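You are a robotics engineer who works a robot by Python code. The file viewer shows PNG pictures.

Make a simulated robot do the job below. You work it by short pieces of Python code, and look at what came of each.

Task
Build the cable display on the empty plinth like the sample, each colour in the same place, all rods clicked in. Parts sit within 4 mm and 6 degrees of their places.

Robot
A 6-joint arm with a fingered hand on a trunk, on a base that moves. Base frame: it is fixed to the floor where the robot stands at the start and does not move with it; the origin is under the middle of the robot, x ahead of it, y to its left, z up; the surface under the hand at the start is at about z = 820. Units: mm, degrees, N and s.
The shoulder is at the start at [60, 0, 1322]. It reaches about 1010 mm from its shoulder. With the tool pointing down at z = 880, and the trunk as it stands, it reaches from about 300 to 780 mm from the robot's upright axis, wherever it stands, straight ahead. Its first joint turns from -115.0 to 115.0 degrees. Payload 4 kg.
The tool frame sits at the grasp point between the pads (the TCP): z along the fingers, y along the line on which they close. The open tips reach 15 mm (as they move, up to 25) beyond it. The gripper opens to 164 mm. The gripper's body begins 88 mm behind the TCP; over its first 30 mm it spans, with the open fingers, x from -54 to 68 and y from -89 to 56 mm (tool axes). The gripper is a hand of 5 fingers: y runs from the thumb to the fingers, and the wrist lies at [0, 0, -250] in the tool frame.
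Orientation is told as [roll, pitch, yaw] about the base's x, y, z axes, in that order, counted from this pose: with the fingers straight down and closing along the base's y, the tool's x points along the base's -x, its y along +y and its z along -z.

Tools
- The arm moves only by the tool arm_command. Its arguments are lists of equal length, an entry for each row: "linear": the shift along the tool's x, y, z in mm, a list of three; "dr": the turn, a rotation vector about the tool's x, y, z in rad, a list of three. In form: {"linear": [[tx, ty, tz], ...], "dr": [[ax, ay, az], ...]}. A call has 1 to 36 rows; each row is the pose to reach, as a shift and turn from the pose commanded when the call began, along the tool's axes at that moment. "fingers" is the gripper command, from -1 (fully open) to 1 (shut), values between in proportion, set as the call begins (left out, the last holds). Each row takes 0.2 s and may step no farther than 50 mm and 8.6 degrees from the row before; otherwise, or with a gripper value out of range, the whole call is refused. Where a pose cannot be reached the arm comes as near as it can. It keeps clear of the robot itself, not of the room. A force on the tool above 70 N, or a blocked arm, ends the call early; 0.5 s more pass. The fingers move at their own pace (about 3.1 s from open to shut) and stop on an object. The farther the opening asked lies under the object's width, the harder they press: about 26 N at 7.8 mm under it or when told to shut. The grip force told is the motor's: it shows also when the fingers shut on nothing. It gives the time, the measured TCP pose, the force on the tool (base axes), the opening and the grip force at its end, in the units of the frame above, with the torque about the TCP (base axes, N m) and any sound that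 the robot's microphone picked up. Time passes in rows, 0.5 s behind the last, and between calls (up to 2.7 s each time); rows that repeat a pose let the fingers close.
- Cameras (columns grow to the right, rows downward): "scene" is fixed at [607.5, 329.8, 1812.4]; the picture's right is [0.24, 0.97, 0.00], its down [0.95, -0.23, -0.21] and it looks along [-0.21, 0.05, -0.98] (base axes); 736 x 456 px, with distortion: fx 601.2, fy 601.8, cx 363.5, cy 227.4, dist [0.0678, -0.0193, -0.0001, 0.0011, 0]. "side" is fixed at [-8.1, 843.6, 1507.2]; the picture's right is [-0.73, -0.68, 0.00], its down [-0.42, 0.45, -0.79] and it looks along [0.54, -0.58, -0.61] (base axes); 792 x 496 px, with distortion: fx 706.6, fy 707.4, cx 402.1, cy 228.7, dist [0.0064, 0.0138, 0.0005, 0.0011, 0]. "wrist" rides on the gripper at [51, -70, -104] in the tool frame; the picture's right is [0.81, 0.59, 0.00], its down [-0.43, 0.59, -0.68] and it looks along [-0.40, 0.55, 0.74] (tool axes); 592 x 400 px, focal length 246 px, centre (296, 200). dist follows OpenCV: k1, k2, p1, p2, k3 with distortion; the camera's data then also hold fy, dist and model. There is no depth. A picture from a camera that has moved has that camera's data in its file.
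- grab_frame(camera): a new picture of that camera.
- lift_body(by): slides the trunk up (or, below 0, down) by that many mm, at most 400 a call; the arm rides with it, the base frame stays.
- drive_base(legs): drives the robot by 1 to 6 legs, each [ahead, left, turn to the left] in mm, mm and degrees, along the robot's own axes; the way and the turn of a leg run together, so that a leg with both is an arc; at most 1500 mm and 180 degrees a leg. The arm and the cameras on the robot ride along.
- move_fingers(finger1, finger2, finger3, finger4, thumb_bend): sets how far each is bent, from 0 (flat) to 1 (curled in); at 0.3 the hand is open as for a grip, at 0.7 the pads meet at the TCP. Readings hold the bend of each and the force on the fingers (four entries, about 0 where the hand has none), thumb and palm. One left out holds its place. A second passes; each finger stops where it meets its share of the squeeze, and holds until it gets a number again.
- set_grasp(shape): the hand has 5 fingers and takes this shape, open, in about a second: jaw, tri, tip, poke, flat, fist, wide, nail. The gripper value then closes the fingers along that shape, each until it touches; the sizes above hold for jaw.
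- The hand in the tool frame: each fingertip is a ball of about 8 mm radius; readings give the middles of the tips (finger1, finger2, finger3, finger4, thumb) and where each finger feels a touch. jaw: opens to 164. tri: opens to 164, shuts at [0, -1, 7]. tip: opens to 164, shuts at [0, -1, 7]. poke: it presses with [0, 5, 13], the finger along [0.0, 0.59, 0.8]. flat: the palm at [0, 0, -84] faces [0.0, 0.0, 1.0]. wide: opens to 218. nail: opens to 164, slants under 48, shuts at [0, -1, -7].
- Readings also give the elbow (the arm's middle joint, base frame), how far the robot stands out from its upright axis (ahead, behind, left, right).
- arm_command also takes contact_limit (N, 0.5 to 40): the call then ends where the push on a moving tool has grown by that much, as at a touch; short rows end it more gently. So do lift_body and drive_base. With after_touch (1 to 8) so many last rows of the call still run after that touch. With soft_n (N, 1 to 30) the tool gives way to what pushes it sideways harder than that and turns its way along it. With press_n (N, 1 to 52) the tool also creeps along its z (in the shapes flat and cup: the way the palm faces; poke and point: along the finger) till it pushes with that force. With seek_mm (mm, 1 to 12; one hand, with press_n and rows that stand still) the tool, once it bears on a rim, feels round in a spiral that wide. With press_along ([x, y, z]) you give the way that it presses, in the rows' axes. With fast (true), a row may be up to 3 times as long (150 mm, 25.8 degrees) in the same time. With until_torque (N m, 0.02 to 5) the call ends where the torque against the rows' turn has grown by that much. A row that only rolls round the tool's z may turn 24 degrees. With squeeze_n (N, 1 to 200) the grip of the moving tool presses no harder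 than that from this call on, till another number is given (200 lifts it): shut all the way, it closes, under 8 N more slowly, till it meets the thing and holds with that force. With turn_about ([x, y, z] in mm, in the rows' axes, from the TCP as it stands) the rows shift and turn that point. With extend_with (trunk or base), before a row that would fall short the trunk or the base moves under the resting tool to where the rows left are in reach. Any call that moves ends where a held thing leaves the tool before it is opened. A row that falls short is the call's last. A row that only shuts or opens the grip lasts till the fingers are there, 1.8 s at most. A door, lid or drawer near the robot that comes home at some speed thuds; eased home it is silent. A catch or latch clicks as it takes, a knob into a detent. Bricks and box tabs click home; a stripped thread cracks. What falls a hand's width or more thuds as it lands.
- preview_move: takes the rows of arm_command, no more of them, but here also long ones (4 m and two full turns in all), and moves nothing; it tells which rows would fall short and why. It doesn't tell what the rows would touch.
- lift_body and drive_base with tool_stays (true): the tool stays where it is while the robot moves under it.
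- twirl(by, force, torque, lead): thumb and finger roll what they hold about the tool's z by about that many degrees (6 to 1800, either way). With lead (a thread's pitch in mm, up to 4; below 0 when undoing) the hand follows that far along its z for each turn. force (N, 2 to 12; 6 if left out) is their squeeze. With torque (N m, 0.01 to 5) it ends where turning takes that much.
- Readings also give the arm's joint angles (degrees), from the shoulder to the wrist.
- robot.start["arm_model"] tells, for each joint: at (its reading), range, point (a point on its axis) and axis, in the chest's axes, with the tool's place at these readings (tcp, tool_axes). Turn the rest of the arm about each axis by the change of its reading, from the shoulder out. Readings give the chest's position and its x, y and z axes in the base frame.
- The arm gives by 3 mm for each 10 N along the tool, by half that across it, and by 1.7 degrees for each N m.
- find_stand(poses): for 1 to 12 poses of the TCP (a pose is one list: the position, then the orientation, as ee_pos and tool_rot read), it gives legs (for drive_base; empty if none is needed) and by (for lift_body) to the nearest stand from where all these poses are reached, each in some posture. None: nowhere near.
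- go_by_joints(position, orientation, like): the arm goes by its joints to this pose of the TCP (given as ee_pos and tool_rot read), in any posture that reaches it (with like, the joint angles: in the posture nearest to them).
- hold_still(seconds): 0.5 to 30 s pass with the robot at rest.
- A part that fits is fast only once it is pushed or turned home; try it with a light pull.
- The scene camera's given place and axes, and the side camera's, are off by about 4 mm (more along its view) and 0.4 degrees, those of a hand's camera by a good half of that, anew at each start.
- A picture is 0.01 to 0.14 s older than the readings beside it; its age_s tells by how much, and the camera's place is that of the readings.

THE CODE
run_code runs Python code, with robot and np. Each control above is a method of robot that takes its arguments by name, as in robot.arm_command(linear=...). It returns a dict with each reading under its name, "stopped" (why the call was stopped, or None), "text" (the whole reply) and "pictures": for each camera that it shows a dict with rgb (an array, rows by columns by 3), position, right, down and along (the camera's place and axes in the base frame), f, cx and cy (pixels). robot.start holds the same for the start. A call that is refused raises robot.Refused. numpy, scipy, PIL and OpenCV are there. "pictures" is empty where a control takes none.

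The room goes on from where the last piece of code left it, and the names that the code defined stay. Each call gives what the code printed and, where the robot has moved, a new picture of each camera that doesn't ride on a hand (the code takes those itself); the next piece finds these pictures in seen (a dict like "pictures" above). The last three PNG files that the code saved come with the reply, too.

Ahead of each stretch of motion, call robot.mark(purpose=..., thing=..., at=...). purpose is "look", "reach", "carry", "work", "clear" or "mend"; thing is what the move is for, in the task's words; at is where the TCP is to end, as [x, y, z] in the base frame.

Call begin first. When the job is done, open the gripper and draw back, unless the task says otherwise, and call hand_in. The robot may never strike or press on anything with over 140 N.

Request:
begin()

```text
The code runs in /workdir/runs/start0.
t: 0.0
ee_pos: [500.9, 141.8, 1168.2]
tool_rot: [0.0, 0.1, 0.0]
ft_force: [-0.1, -0.3, 0.6]
moment: [0.04, -0.01, -0.01]
grip_width: 163.8
gripper_force: 0.0
shape: jaw
bend: [0.3, 0.3, 0.3, 0.3, 0.3]
finger forces: [0.0, 0.1, 0.0, 0.0, 0.0, 0.1]
fingertips: [[85.1, -28.2, 7.0], [53.0, 72.6, 6.7], [-53.1, 73.7, 7.1], [-85.5, -28.5, 6.7], [0.3, -90.0, 7.4]]
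joint angles: [-17.6, 14.9, 0.0, 115.8, 0.0, 49.2, -72.4]
elbow: [182.9, 38.7, 1653.0]
trunk travel left (down, up): [-850.0, 140.0]
robot x, y, heading: [-2.6, 0.0, 0.2]
stands out: [597.0, 308.0, 308.0, 308.0]
chest position: [0.5, 1.8, 1322.4]
chest axes: [[1.0, 0.0, -0.0011], [0.0, 1.0, -0.0013], [0.0011, 0.0013, 1.0]]
at 0 s; pictures: scene, side
```

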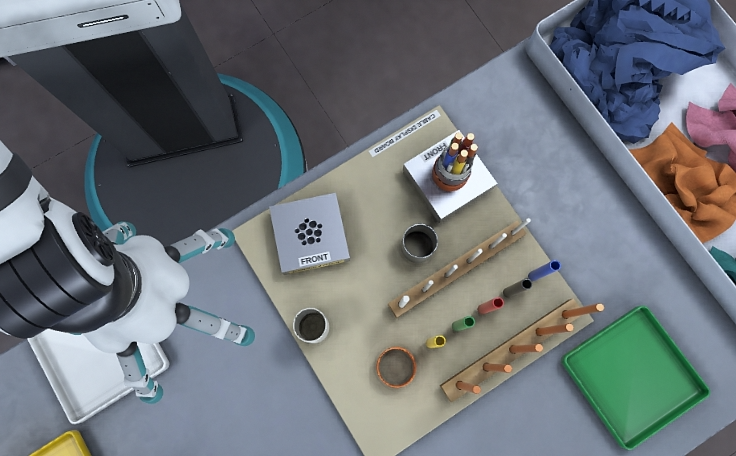

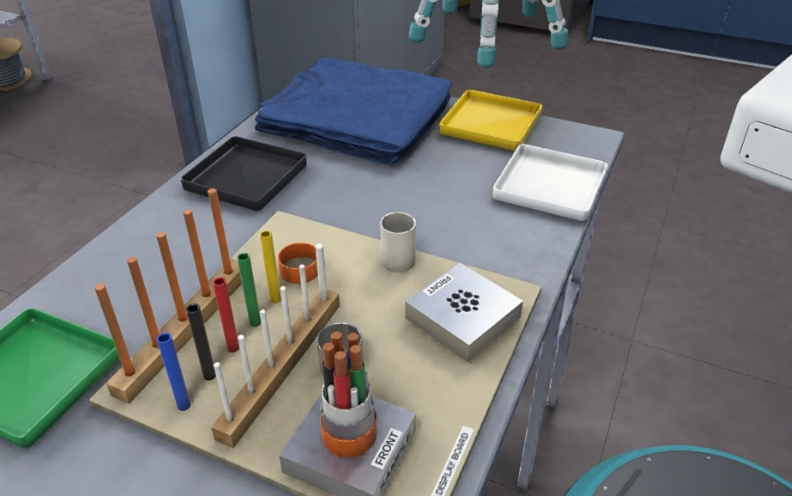

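```python
import cv2, numpy as np
from PIL import Image
print(robot.start.keys())
P=robot.start['pictures']
for k,v in P.items():
    print(k,{a:(b if a!='rgb' else b.shape) for a,b in v.items()})
print(robot.start['arm_model'])
def crop(img,x0,y0,x1,y1,s,name):
    c=img[y0:y1,x0:x1]
    c=cv2.resize(c,None,fx=s,fy=s,interpolation=cv2.INTER_CUBIC)
    Image.fromarray(c).save(name)
crop(P['scene']['rgb'],230,90,630,456,3,'a.png')
crop(P['side']['rgb'],80,170,560,496,3,'b.png')
w=robot.grab_frame(camera='wrist')
print(w.keys())
Image.fromarray(w['pictures']['wrist']['rgb']).resize((1184,800)).save('c.png')
```

```text
dict_keys(['stopped', 'text', 't', 'ee_pos', 'tool_rot', 'ft_force', 'moment', 'grip_width', 'gripper_force', 'shape', 'bend', 'finger forces', 'fingertips', 'joint angles', 'elbow', 'trunk travel left (down, up)', 'robot x, y, heading', 'stands out', 'chest position', 'chest axes', 'pictures', 'arm_model'])
scene {'position': array([ 607.5,  329.8, 1812.4]), 'right': array([0.2402, 0.9707, 0.    ]), 'down': array([ 0.9482, -0.2347, -0.2142]), 'along': array([-0.2079,  0.0515, -0.9768]), 'f': 601.2, 'cx': 363.5, 'cy': 227.4, 'fy': 601.8, 'dist': array([ 0.0678, -0.0193, -0.0001,  0.0011,  0.    ]), 'model': 'radial', 'age_s': 0.075, 'rgb': (456, 736, 3)}
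wrist {'position': array([ 450.1,   71.9, 1271.8]), 'right': array([-0.8078,  0.5894, -0.0012]), 'down': array([0.434 , 0.5962, 0.6754]), 'along': array([ 0.3988,  0.5452, -0.7374]), 'f': 246.2, 'cx': 296.0, 'cy': 200.0, 'age_s': 0.086, 'rgb': (400, 592, 3)}
side {'position': array([  -8.1,  843.6, 1507.2]), 'right': array([-0.7303, -0.6831,  0.    ]), 'down': array([-0.4187,  0.4476, -0.7902]), 'along': array([ 0.5398, -0.5771, -0.6129]), 'f': 706.6, 'cx': 402.1, 'cy': 228.7, 'fy': 707.4, 'dist': array([0.0064, 0.0138, 0.0005, 0.0011, 0.    ]), 'model': 'radial', 'age_s': 0.085, 'rgb': (496, 792, 3)}
{'at': [-17.64, 14.94, 0.0, 115.82, 0.02, 49.22, -72.37], 'range': [[-112.0, 112.0], [-18.0, 155.0], [0.0, 0.0], [2.0, 147.0], [-164.0, 164.0], [-81.0, 81.0], [-172.0, 172.0]], 'point': [[58.6, -1.6, -99.6], [58.5, -1.8, 0.4], [84.4, 6.4, 102.7], [180.7, 36.8, 331.4], [298.4, 74.2, 276.6], [497.0, 137.6, 97.4], [497.0, 137.7, 27.4]], 'axis': [[0.0011, 0.0013, -1.0], [-0.3031, 0.953, 0.0009], [0.0, 0.0, 0.0], [-0.3031, 0.953, 0.0009], [0.7225, 0.2304, -0.6519], [-0.3029, 0.953, 0.0012], [0.0013, 0.0016, -1.0]], 'slides': [False, False, False, False, False, False, False], 'tcp': [497.3, 138.0, -152.6], 'tool_axes': [[-1.0, 0.0, -0.0013], [0.0, 1.0, 0.0016], [0.0013, 0.0016, -1.0]]}
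dict_keys(['stopped', 'text', 'taken', 'pictures'])
at 0 s; pictures: a.png, b.png, c.png
```

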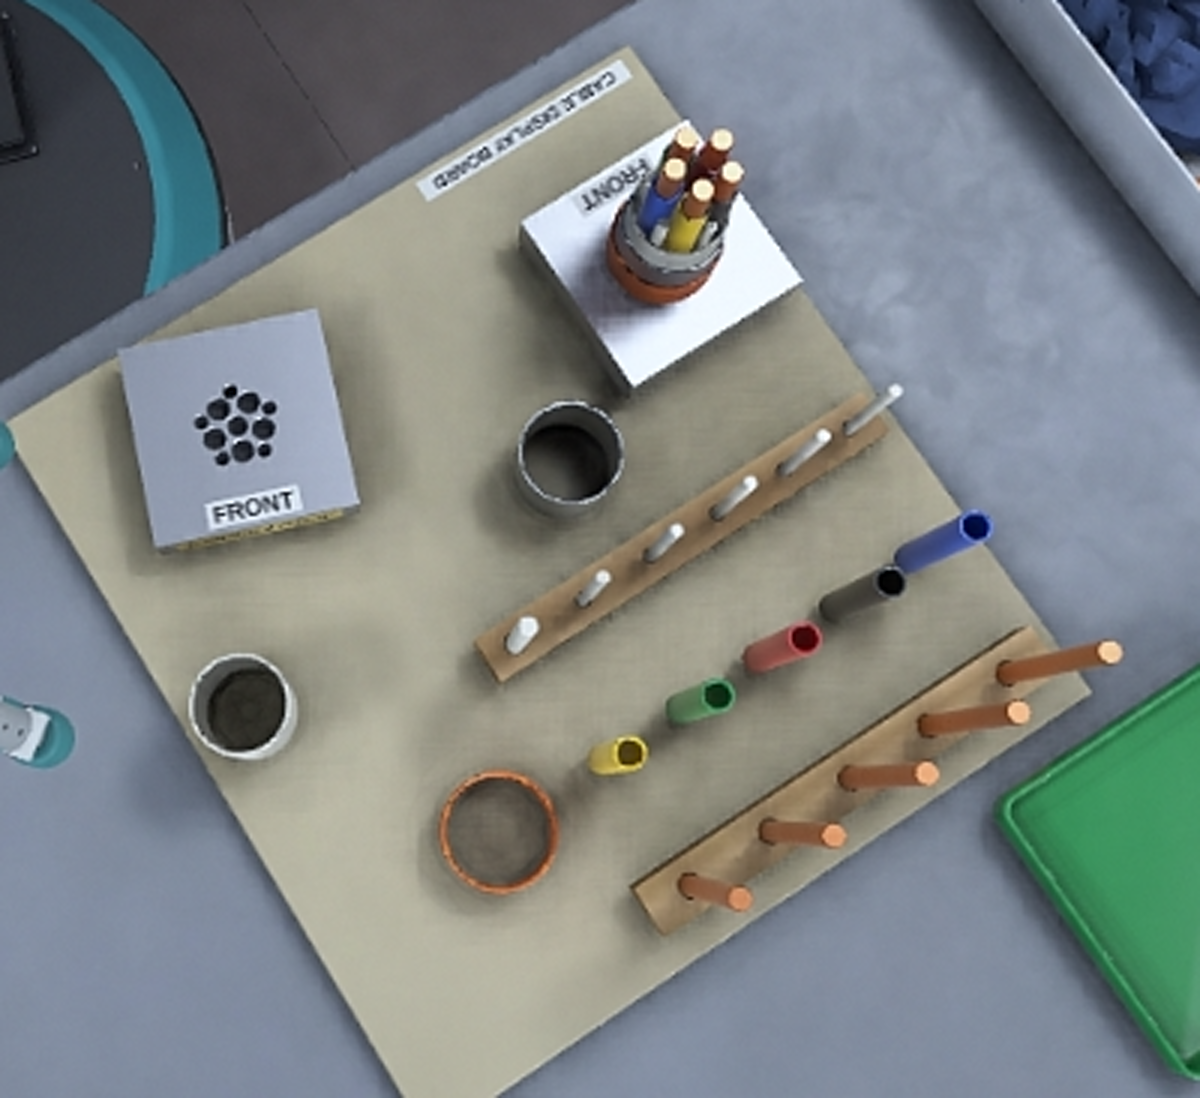

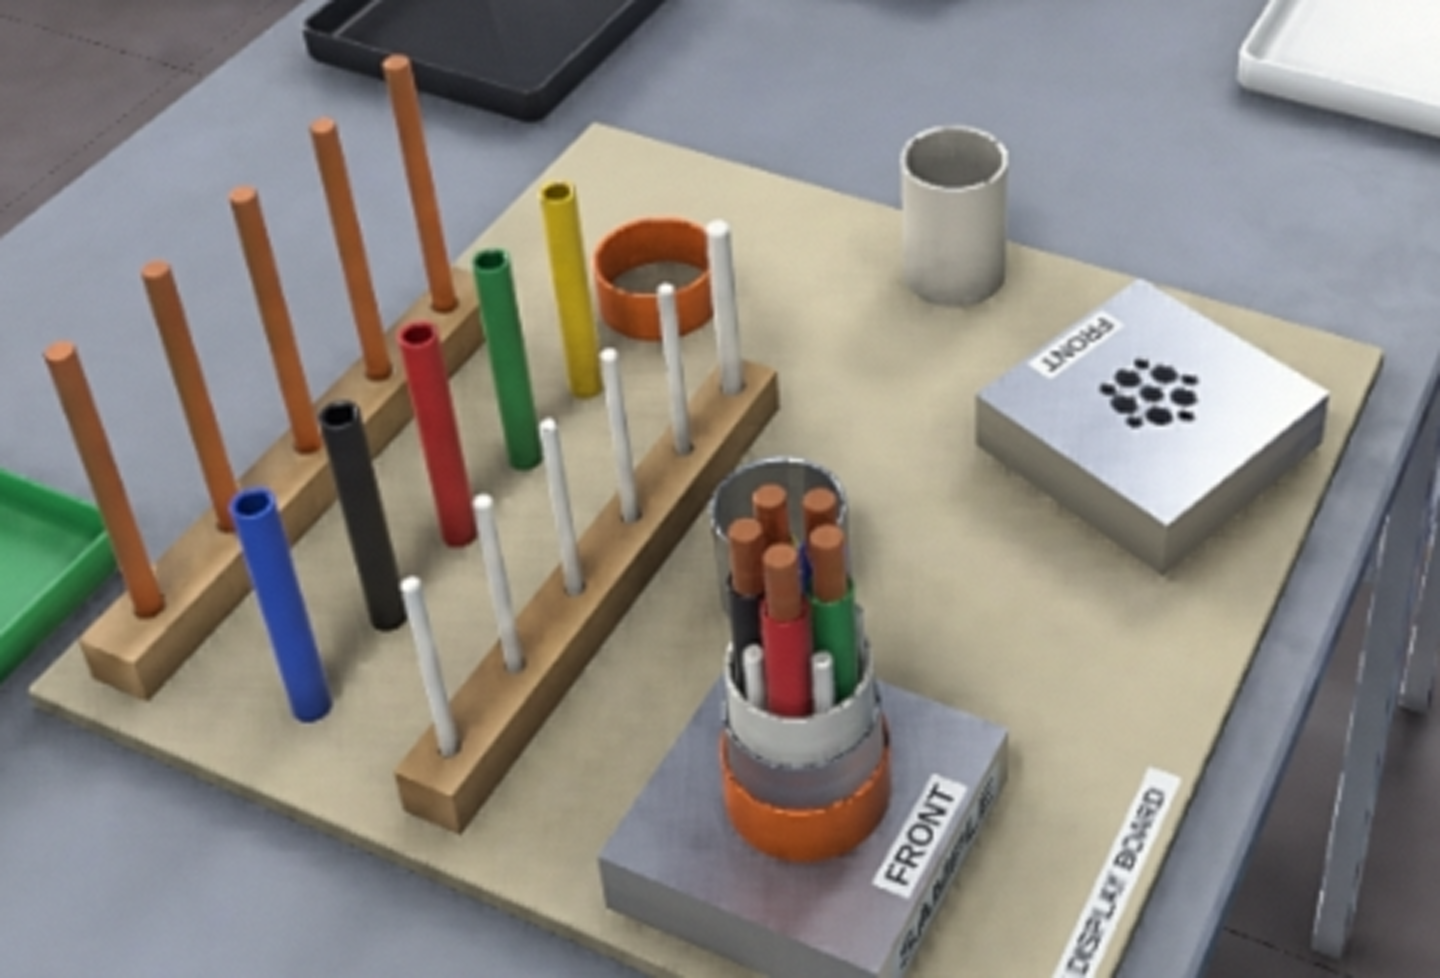

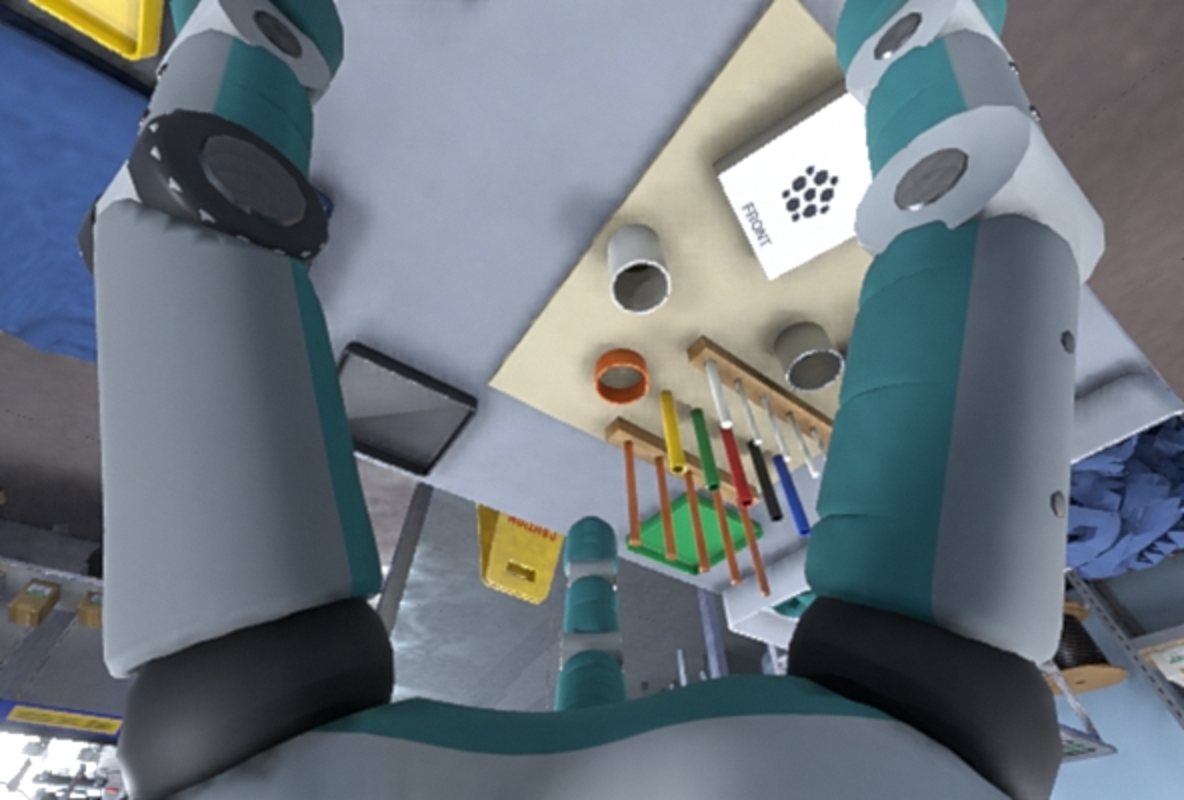

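```python
def grab(c):
    return robot.grab_frame(camera=c)['pictures'][c]
S={c:[grab(c) for i in range(4)] for c in ['scene','side','wrist']}
for c in S:
    a=np.array([p['rgb'] for p in S[c]]).astype(float)
    print(c,a.std(0).mean(), np.abs(a[0]-P[c]['rgb']).mean())
A0={c:dict(P[c]) for c in S}
for c in S:
    A0[c]['rgb']=np.mean([p['rgb'] for p in S[c]]+[P[c]['rgb']],0).round().astype(np.uint8)
def crop(img,x0,y0,x1,y1,s,name,grid=0):
    c=img[y0:y1,x0:x1]
    c=cv2.resize(c,None,fx=s,fy=s,interpolation=cv2.INTER_LANCZOS4)
    c=np.ascontiguousarray(c)
    if grid:
        for x in range((x0//grid+1)*grid,x1,grid):
            X=int((x-x0+0.5)*s); cv2.line(c,(X,0),(X,8),(255,0,0),1); cv2.putText(c,str(x),(X-12,20),0,0.4,(255,0,0),1)
        for y in range((y0//grid+1)*grid,y1,grid):
            Y=int((y-y0+0.5)*s); cv2.line(c,(0,Y),(8,Y),(255,0,0),1); cv2.putText(c,str(y),(10,Y+4),0,0.4,(255,0,0),1)
    if name: Image.fromarray(c).save(name)
    return c
crop(A0['scene']['rgb'],395,120,505,230,10,'a.png',10)
crop(A0['side']['rgb'],275,315,425,496,6,'b.png',10)
crop(A0['scene']['rgb'],260,185,360,285,10,'c.png',10)
```

```text
scene 0.6028890660404882 0.8028610078184591
side 0.6033755749869817 0.7997303342565439
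wrist 2.029300367892081 1.9061486486486487
at 0 s; pictures: a.png, b.png, c.png
```

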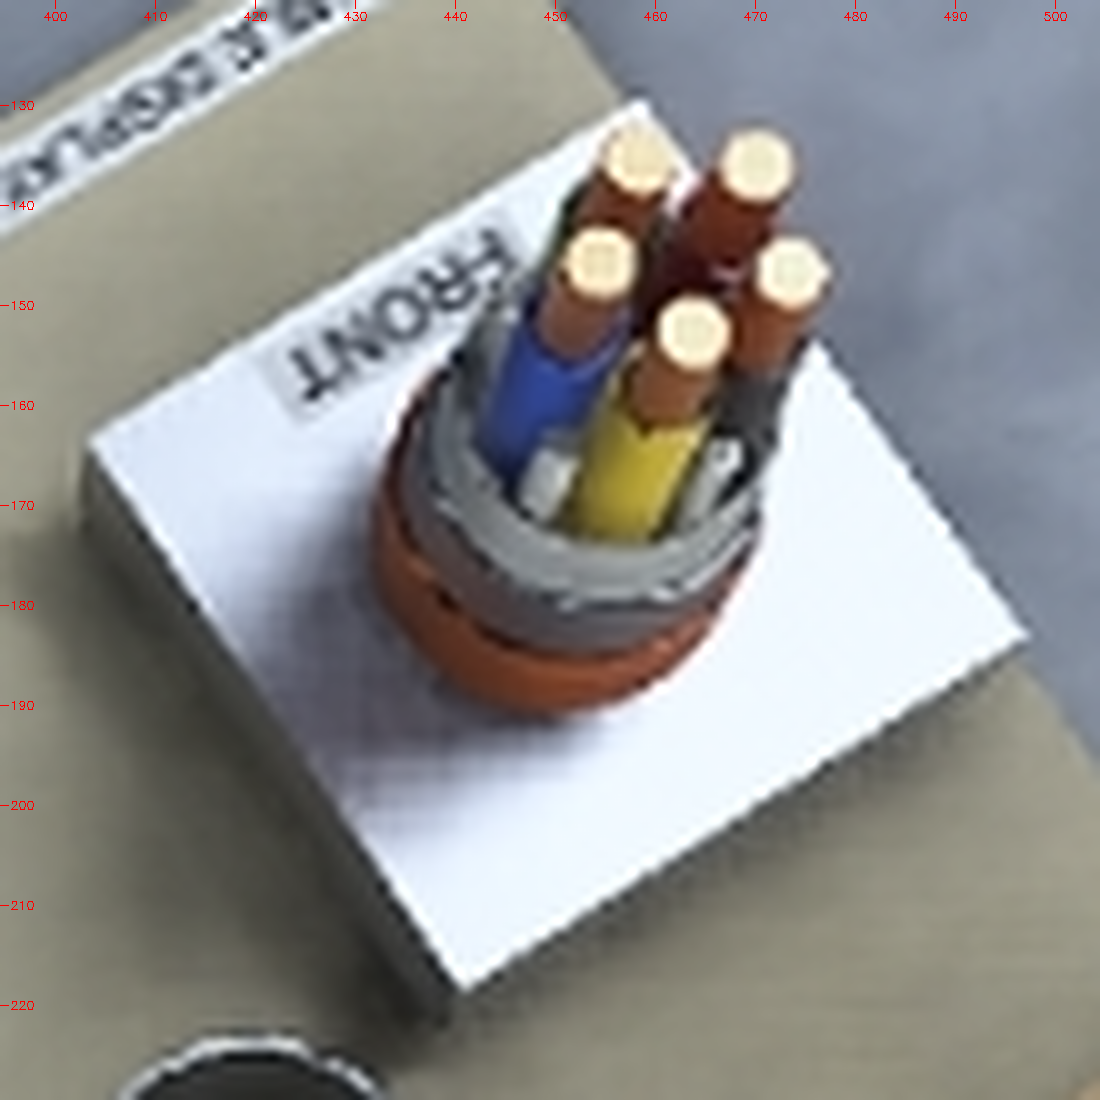

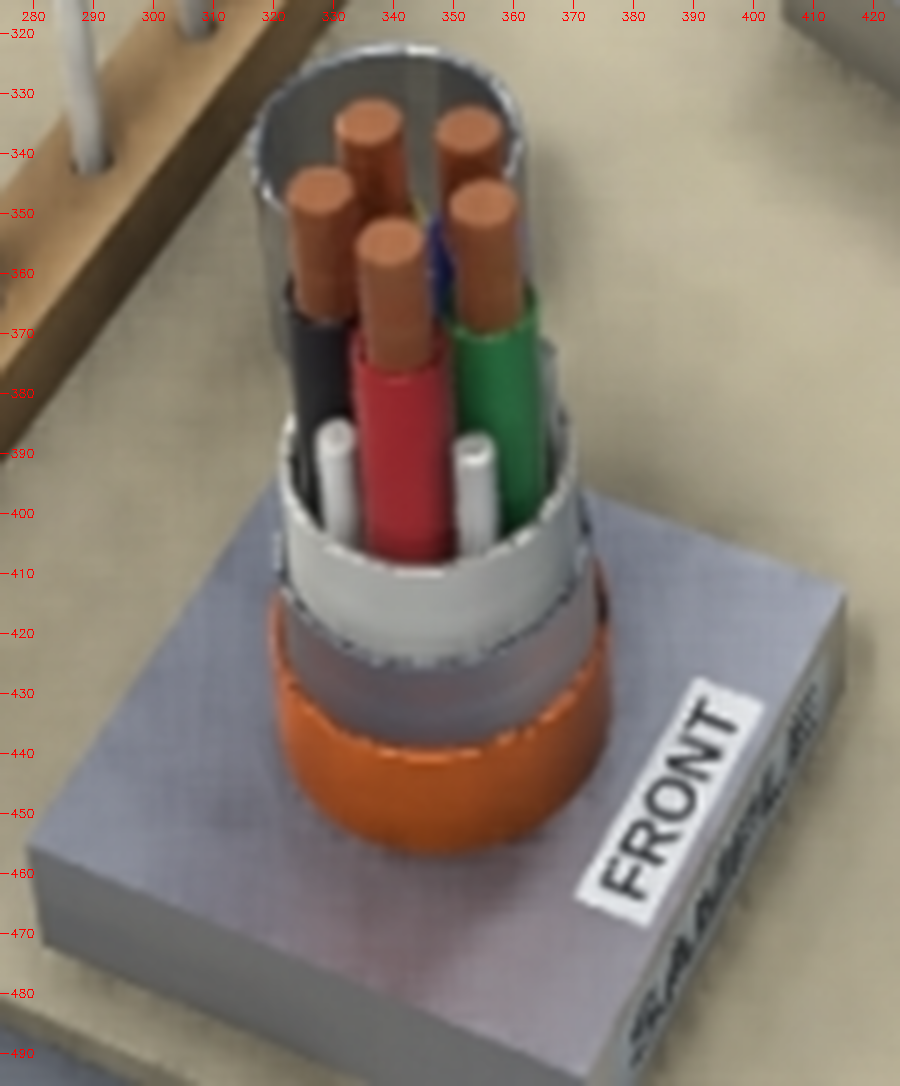

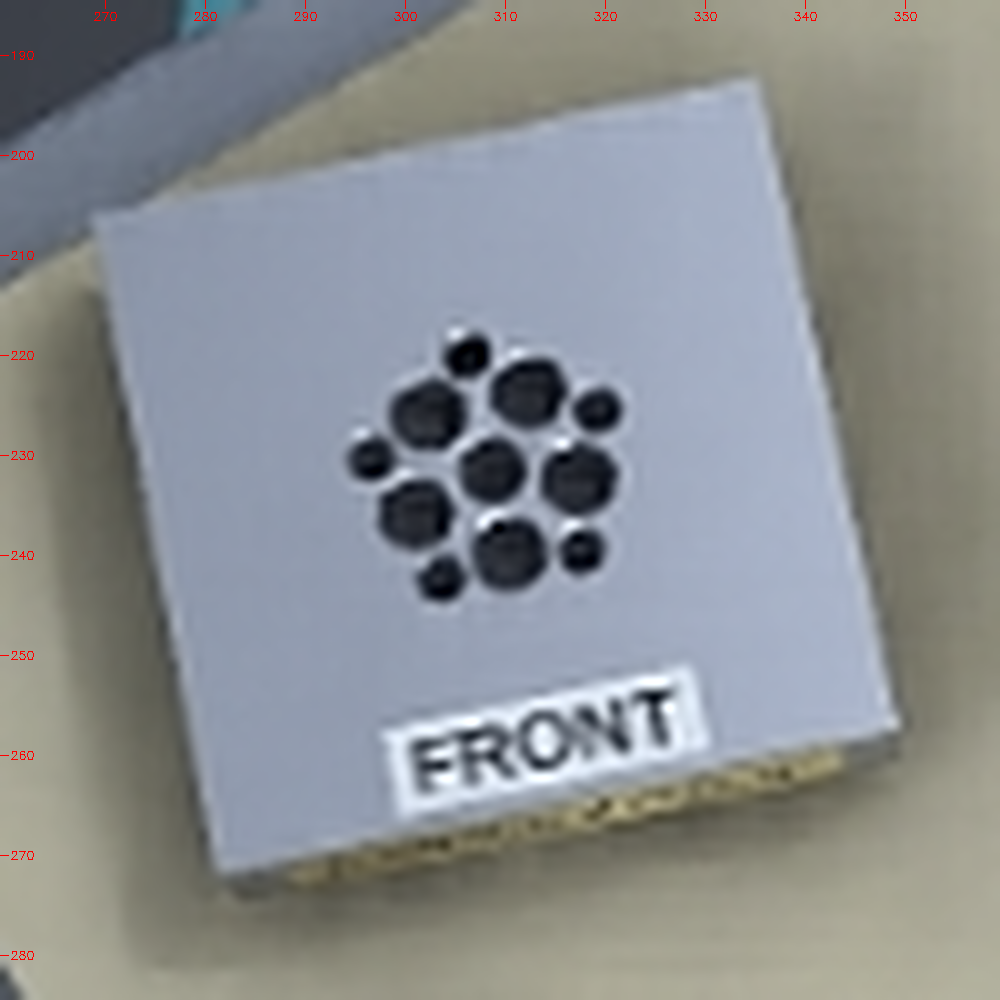

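```python
crop(A0['side']['rgb'],85,180,225,410,6,'a.png',10)
crop(A0['side']['rgb'],200,180,350,450,5,'b.png',10)
crop(A0['side']['rgb'],370,200,550,370,7,'c.png',10)
```

```text
at 0 s; pictures: a.png, b.png, c.png
```

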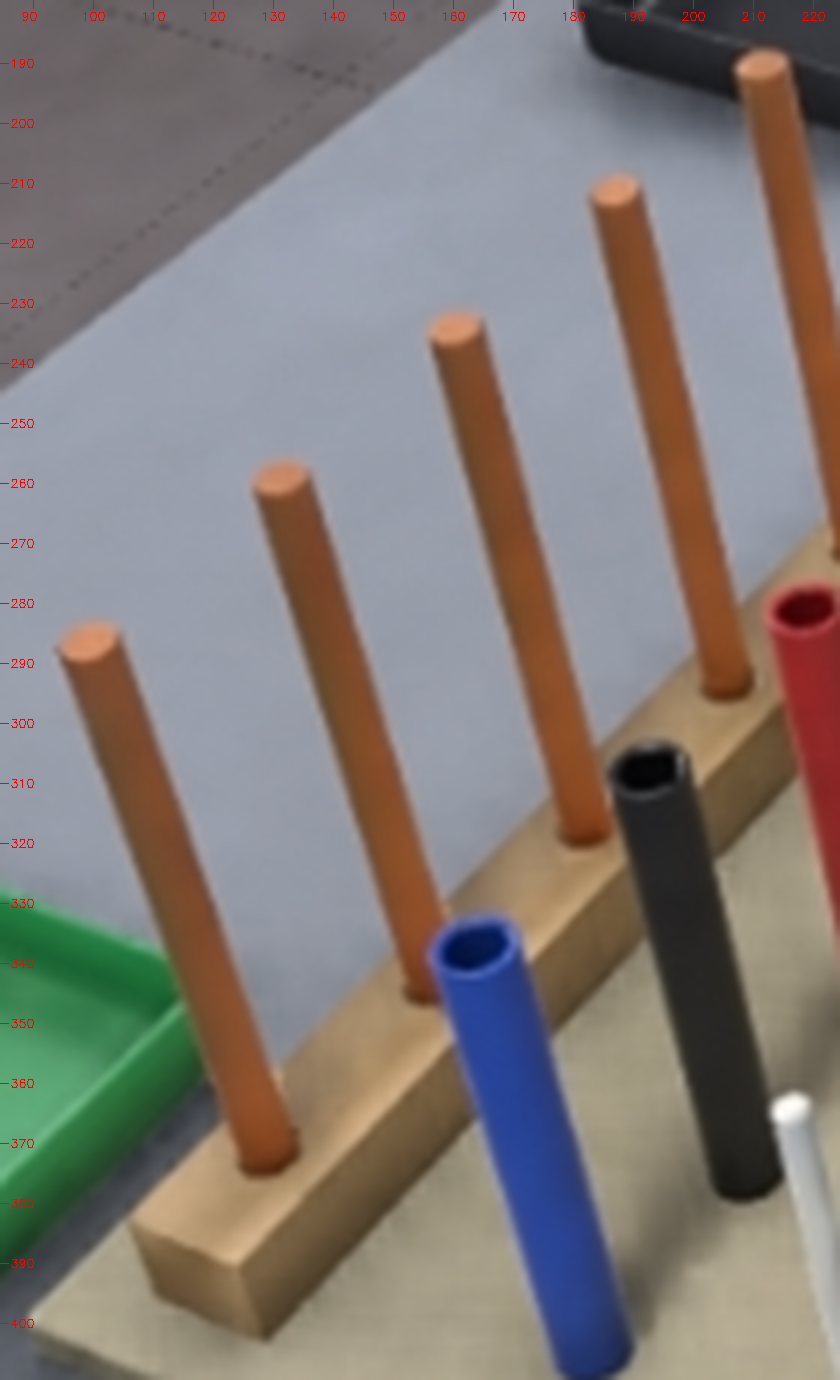

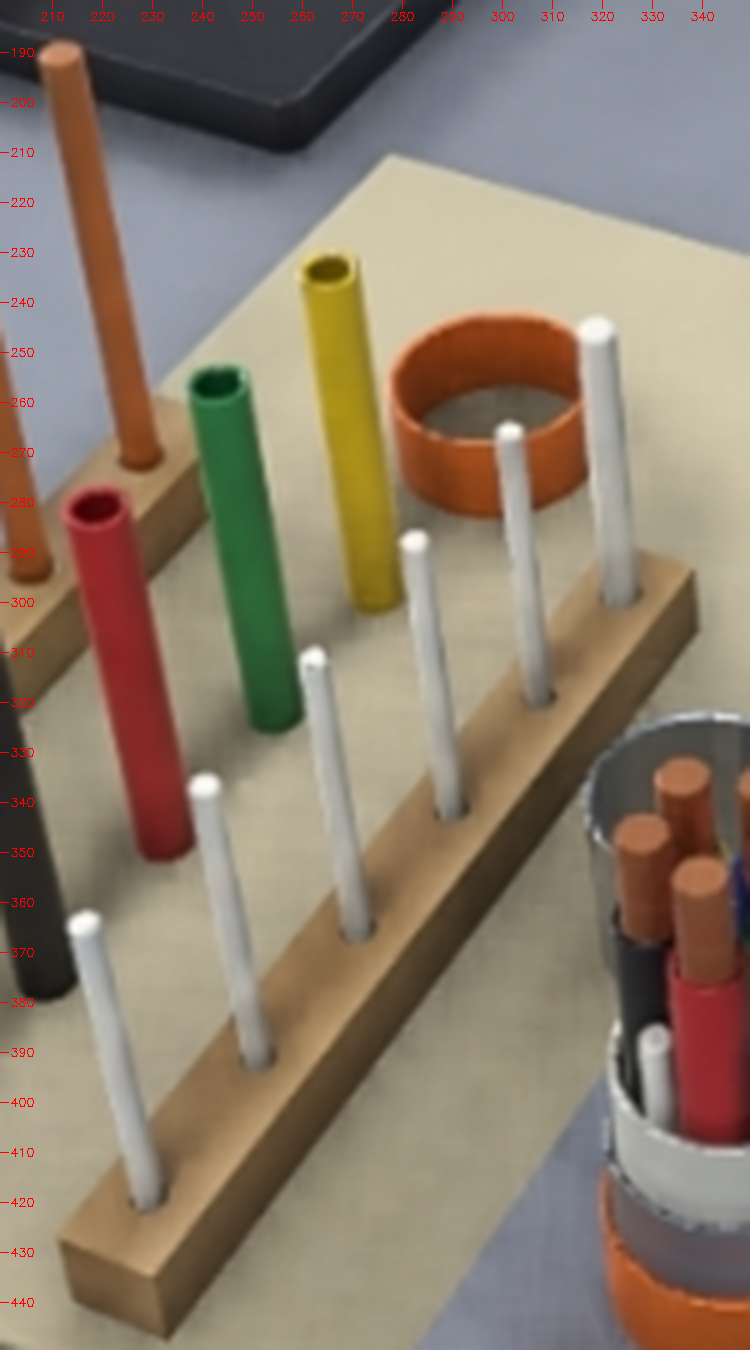

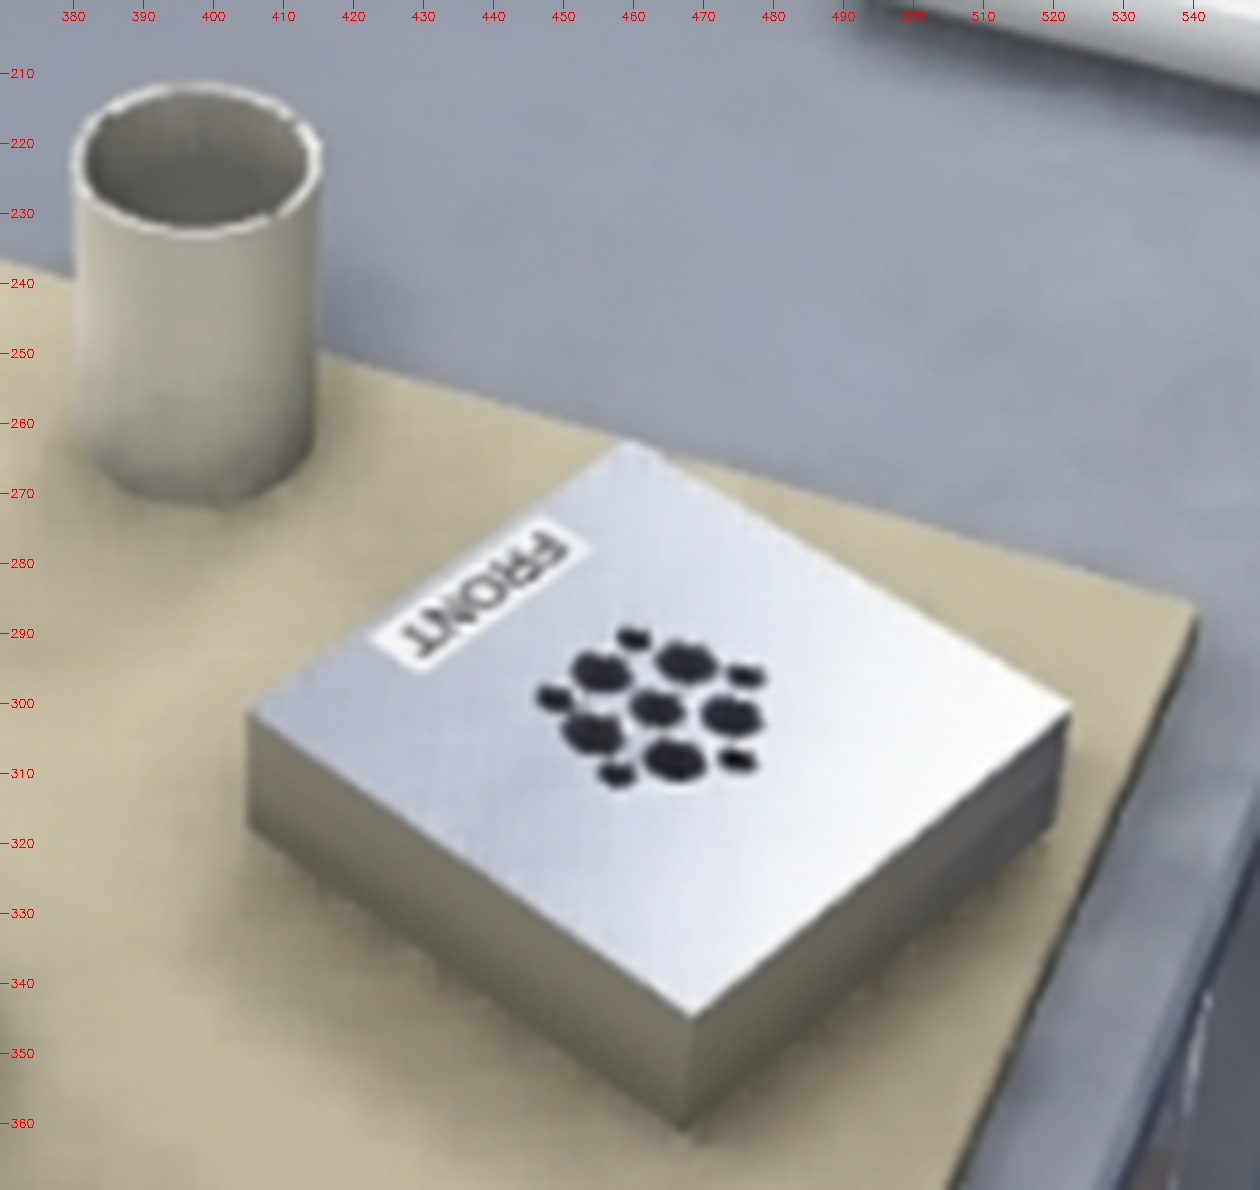

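```python
crop(A0['scene']['rgb'],380,205,570,355,7,'a.png',10)
crop(A0['scene']['rgb'],430,285,620,410,7,'b.png',10)
crop(A0['scene']['rgb'],280,295,430,400,8,'c.png',10)
```

```text
at 0 s; pictures: a.png, b.png, c.png
```

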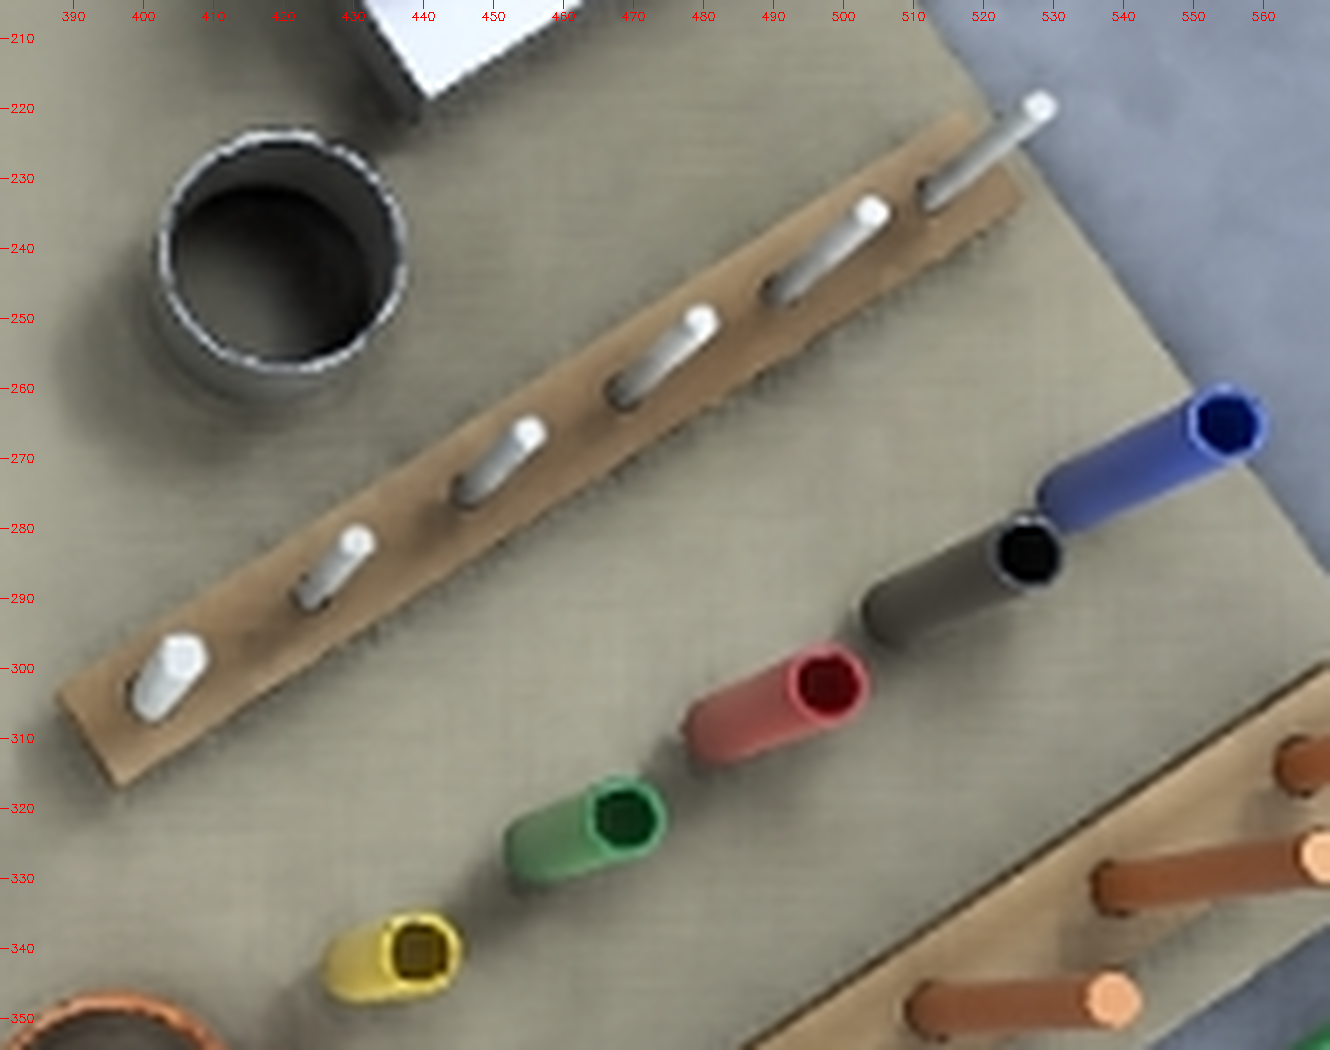

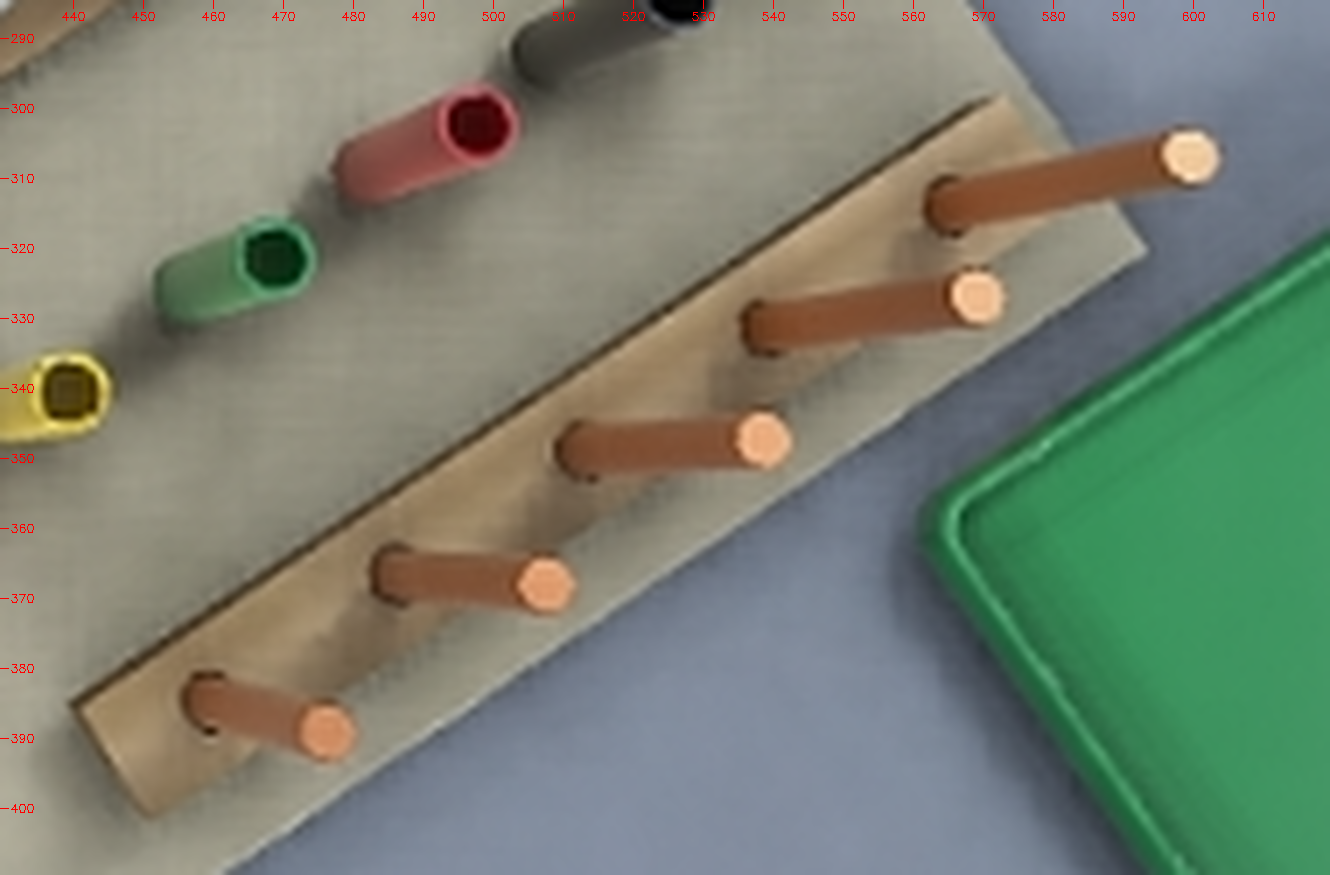

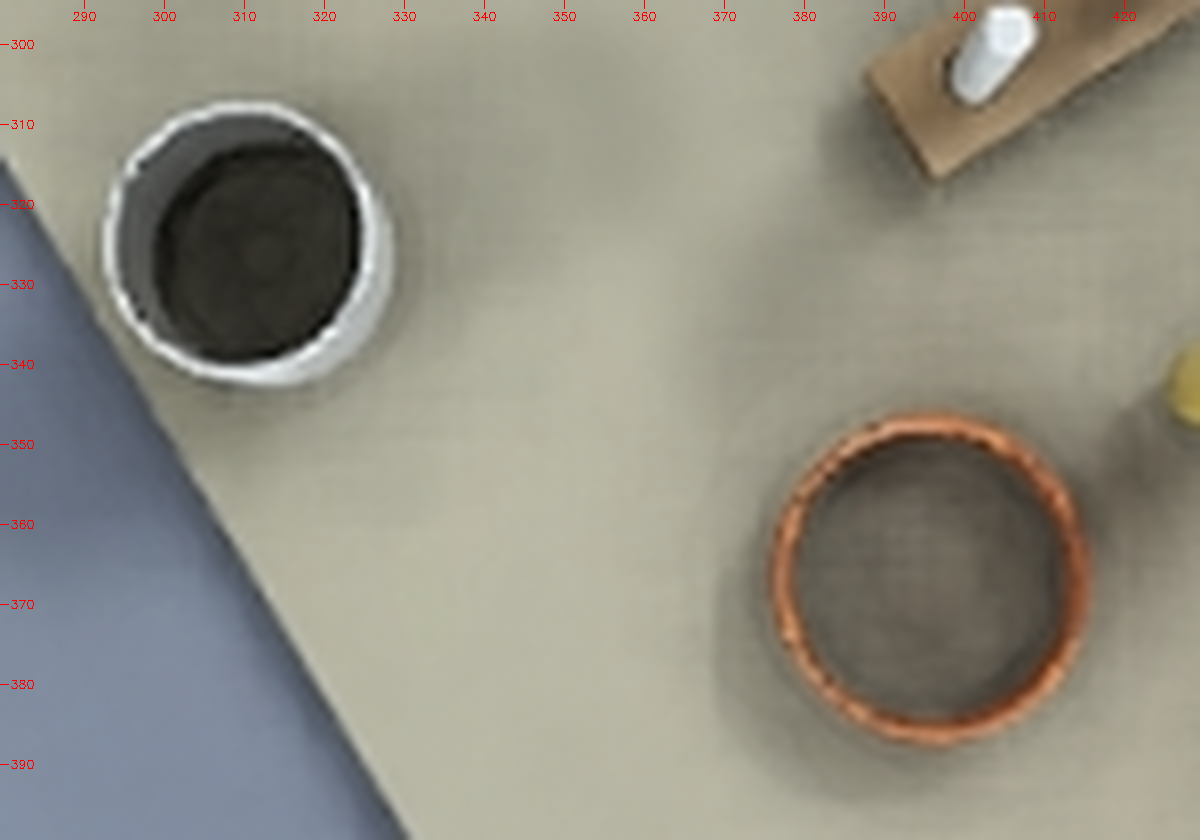

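```python
from scipy.spatial.transform import Rotation as Rot
from scipy.optimize import least_squares
np.set_printoptions(precision=2,suppress=True,linewidth=160)
def camR(c):
    R=np.array([c['right'],c['down'],c['along']],float)
    U,_,Vt=np.linalg.svd(R); return U@Vt
def proj(c,X):
    X=np.atleast_2d(np.array(X,float))
    q=(X-c['position'])@camR(c).T
    x=q[:,0]/q[:,2]; y=q[:,1]/q[:,2]
    if 'dist' in c:
        k1,k2,p1,p2,k3=c['dist']; r2=x*x+y*y; f=1+k1*r2+k2*r2**2+k3*r2**3
        x,y=x*f+2*p1*x*y+p2*(r2+2*x*x), y*f+p1*(r2+2*y*y)+2*p2*x*y
    return np.c_[c['f']*x+c['cx'],c.get('fy',c['f'])*y+c['cy']]
def ray(c,uv):
    K=np.array([[c['f'],0,c['cx']],[0,c.get('fy',c['f']),c['cy']],[0,0,1]])
    n=cv2.undistortPoints(np.array(uv,float).reshape(1,1,2),K,np.array(c.get('dist',np.zeros(5)))).ravel()
    d=camR(c).T@np.array([n[0],n[1],1]); return d/np.linalg.norm(d)
def onz(c,uv,z):
    d=ray(c,uv); return c['position']+d*(z-c['position'][2])/d[2]
def tri(obs):
    A=np.zeros((3,3));b=np.zeros(3)
    for c,uv in obs:
        d=ray(c,uv);M=np.eye(3)-np.outer(d,d);A+=M;b+=M@c['position']
    X=np.linalg.solve(A,b)
    return X,[proj(c,X)[0]-uv for c,uv in obs]
def px(X,Y,x0,y0,s): return (x0+X/s-0.5,y0+Y/s-0.5)
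sa=lambda X,Y:px(X,Y,380,205,7); sb=lambda X,Y:px(X,Y,430,285,7); sc=lambda X,Y:px(X,Y,280,295,8)
sp=lambda X,Y:px(X,Y,260,185,10); ss=lambda X,Y:px(X,Y,395,120,10)
da=lambda X,Y:px(X,Y,85,180,6); db=lambda X,Y:px(X,Y,200,180,5); dc=lambda X,Y:px(X,Y,370,200,7); ds=lambda X,Y:px(X,Y,275,315,6)
F={
'cu0':(sb(327,732),da(763,66)),'cu1':(sb(546,585),da(615,191)),'cu2':(sb(764,440),da(456,330)),'cu3':(sb(976,297),da(282,479)),'cu4':(sb(1190,156),da(90,642)),
'cu0b':(sb(208,703),db(140,459)),'cu1b':(sb(397,575),da(726,684)),'cu2b':(sb(584,450),da(584,832)),'cu4b':(sb(950,205),da(267,1158)),
'yellow':(sa(420,951),db(328,269)),'green':(sa(625,817),db(218,383)),'red':(sa(828,684),db(97,506)),'black':(sa(1028,553),da(648,768)),'blue':(sa(1227,424),da(475,946)),
'w0':(sa(184,657),db(597,329)),'w1':(sa(357,541),db(510,431)),'w2':(sa(529,432),db(415,541)),'w3':(sa(701,320),db(314,657)),'w4':(sa(871,212),db(205,785)),'w5':(sa(1040,105),db(85,922)),
'pFL':(sp(217,876),dc(630,438)),'pFR':(sp(900,726),dc(248,711)),'pBR':(sp(757,78),dc(692,1016)),'pBL':(sp(93,216),dc(1073,708)),
'hc':(sp(492,470),dc(657,708)),
'H0':(sp(510,553),dc(602,672)),'H1':(sp(579,479),dc(594,734)),'H2':(sp(529,391),dc(674,761)),'H3':(sp(428,414),dc(731,716)),'H4':(sp(415,513),dc(686,663)),
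'h0':(sp(582,550),dc(554,698)),'h1':(sp(598,409),dc(617,774)),'h2':(sp(467,355),dc(737,760)),'h3':(sp(371,458),dc(745,676)),'h4':(sp(441,579),dc(634,639)),
'white':(sc(241,239),dc(197,161)),'orange':(sc(931,578),db(497,378)),'grey':(sa(283,251),ds(386,143)),
'Sgreen':(ss(638,159),ds(483,202)),'Sred':(ss(756,164),ds(390,241)),'Sblack':(ss(791,272),ds(321,189)),'Syellow':(ss(693,331),ds(369,121)),'Sblue':(ss(600,262),ds(469,128)),
'sFR':(ss(88,442),ds(845,592)),'sFL':(ss(638,99),ds(588,1075)),'sBL':(ss(1030,635),ds(28,848)),
'board1':(sb(1146,250),da(27,1316)),'rackc':(sa(120,786),db(694,571)),
}
X0={}
for k,(a,b) in F.items():
    X,e=tri([(P['scene'],a),(P['side'],b)]); X0[k]=X; print(k,X,np.ravel(e))
crop(A0['wrist']['rgb'],290,60,440,200,8,'a.png',10)
crop(A0['wrist']['rgb'],285,160,425,310,8,'b.png',10)
```

```text
cu0 [679.24 465.15 990.57] [0.59 0.24 0.65 0.02]
cu1 [663.21 512.55 991.02] [0.52 0.2  0.59 0.03]
cu2 [647.05 560.09 990.86] [0.23 0.08 0.27 0.02]
cu3 [630.91 607.15 991.04] [0.24 0.07 0.3  0.02]
cu4 [614.85 654.58 991.48] [0.09 0.02 0.12 0.01]
cu0b [679.65 464.73 852.71] [ 0.9   0.38  1.06 -0.01]
cu1b [663.2  512.52 853.43] [0.86 0.34 1.05 0.  ]
cu2b [647.01 560.38 852.82] [0.77 0.28 0.97 0.01]
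cu4b [614.42 654.95 853.27] [0.56 0.17 0.76 0.01]
yellow [607.91 441.37 945.54] [ 0.76  0.33  0.91 -0.02]
green [591.85 488.64 945.5 ] [ 0.54  0.22  0.67 -0.01]
red [575.75 536.05 945.85] [ 0.45  0.17  0.57 -0.  ]
black [559.72 583.3  946.11] [0.42 0.14 0.56 0.  ]
blue [543.73 630.66 945.94] [0.32 0.09 0.44 0.  ]
w0 [539.43 410.21 945.26] [ 0.64  0.3   0.81 -0.05]
w1 [524.98 451.01 945.63] [ 0.72  0.32  0.93 -0.05]
w2 [511.53 491.66 945.2 ] [ 0.71  0.3   0.95 -0.04]
w3 [497.39 532.46 946.1 ] [ 0.61  0.24  0.85 -0.03]
w4 [483.65 573.12 945.9 ] [ 0.47  0.17  0.68 -0.02]
w5 [470.1  613.82 946.15] [ 0.44  0.14  0.65 -0.02]
pFL [446.27 237.14 864.38] [ 1.17  0.69  1.52 -0.27]
pFR [448.57 347.6  864.62] [ 0.9   0.49  1.23 -0.17]
pBR [339.28 350.43 864.77] [ 1.11  0.67  1.7  -0.29]
pBL [336.16 240.5  864.47] [ 1.19  0.78  1.72 -0.36]
hc [392.79 294.08 864.73] [ 1.23  0.73  1.73 -0.3 ]
H0 [406.64 293.76 864.78] [ 1.15  0.68  1.59 -0.27]
H1 [397.35 307.22 864.19] [ 1.15  0.68  1.62 -0.27]
H2 [381.55 302.8  864.67] [ 1.26  0.76  1.8  -0.32]
H3 [381.36 286.14 864.64] [ 1.26  0.77  1.79 -0.32]
H4 [396.69 280.53 864.49] [ 1.26  0.75  1.75 -0.31]
h0 [408.87 305.1  864.44] [ 1.16  0.68  1.62 -0.27]
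h1 [387.06 312.87 864.79] [ 1.2   0.71  1.72 -0.29]
h2 [373.32 294.41 864.47] [ 1.27  0.77  1.83 -0.33]
h3 [386.25 275.68 864.55] [ 1.29  0.78  1.81 -0.33]
h4 [408.16 282.16 864.47] [ 1.22  0.72  1.68 -0.29]
white [539.3  265.17 900.9 ] [ 0.99  0.54  1.18 -0.16]
orange [630.14 376.49 856.68] [ 0.55  0.26  0.65 -0.03]
grey [451.74 461.56 880.07] [ 0.89  0.41  1.27 -0.12]
Sgreen [ 339.39  535.78 1005.12] [ 0.88  0.41  1.43 -0.15]
Sred [ 344.13  551.61 1005.24] [ 0.82  0.36  1.34 -0.13]
Sblack [ 360.52  551.79 1005.06] [ 0.62  0.27  0.99 -0.08]
Syellow [ 365.73  536.28 1004.99] [ 0.78  0.35  1.23 -0.11]
Sblue [ 352.74  526.33 1005.07] [ 0.76  0.36  1.22 -0.12]
sFR [318.31 470.64 864.34] [ 0.94  0.5   1.57 -0.21]
sFL [283.01 573.79 866.43] [ 0.73  0.34  1.33 -0.16]
sBL [386.56 610.09 864.96] [ 0.14  0.05  0.23 -0.02]
board1 [634.43 702.09 830.53] [0.38 0.1  0.52 0.01]
rackc [549.2  390.06 841.44] [-5.34 -2.72 -6.94  0.41]
at 0 s; pictures: a.png, b.png
```

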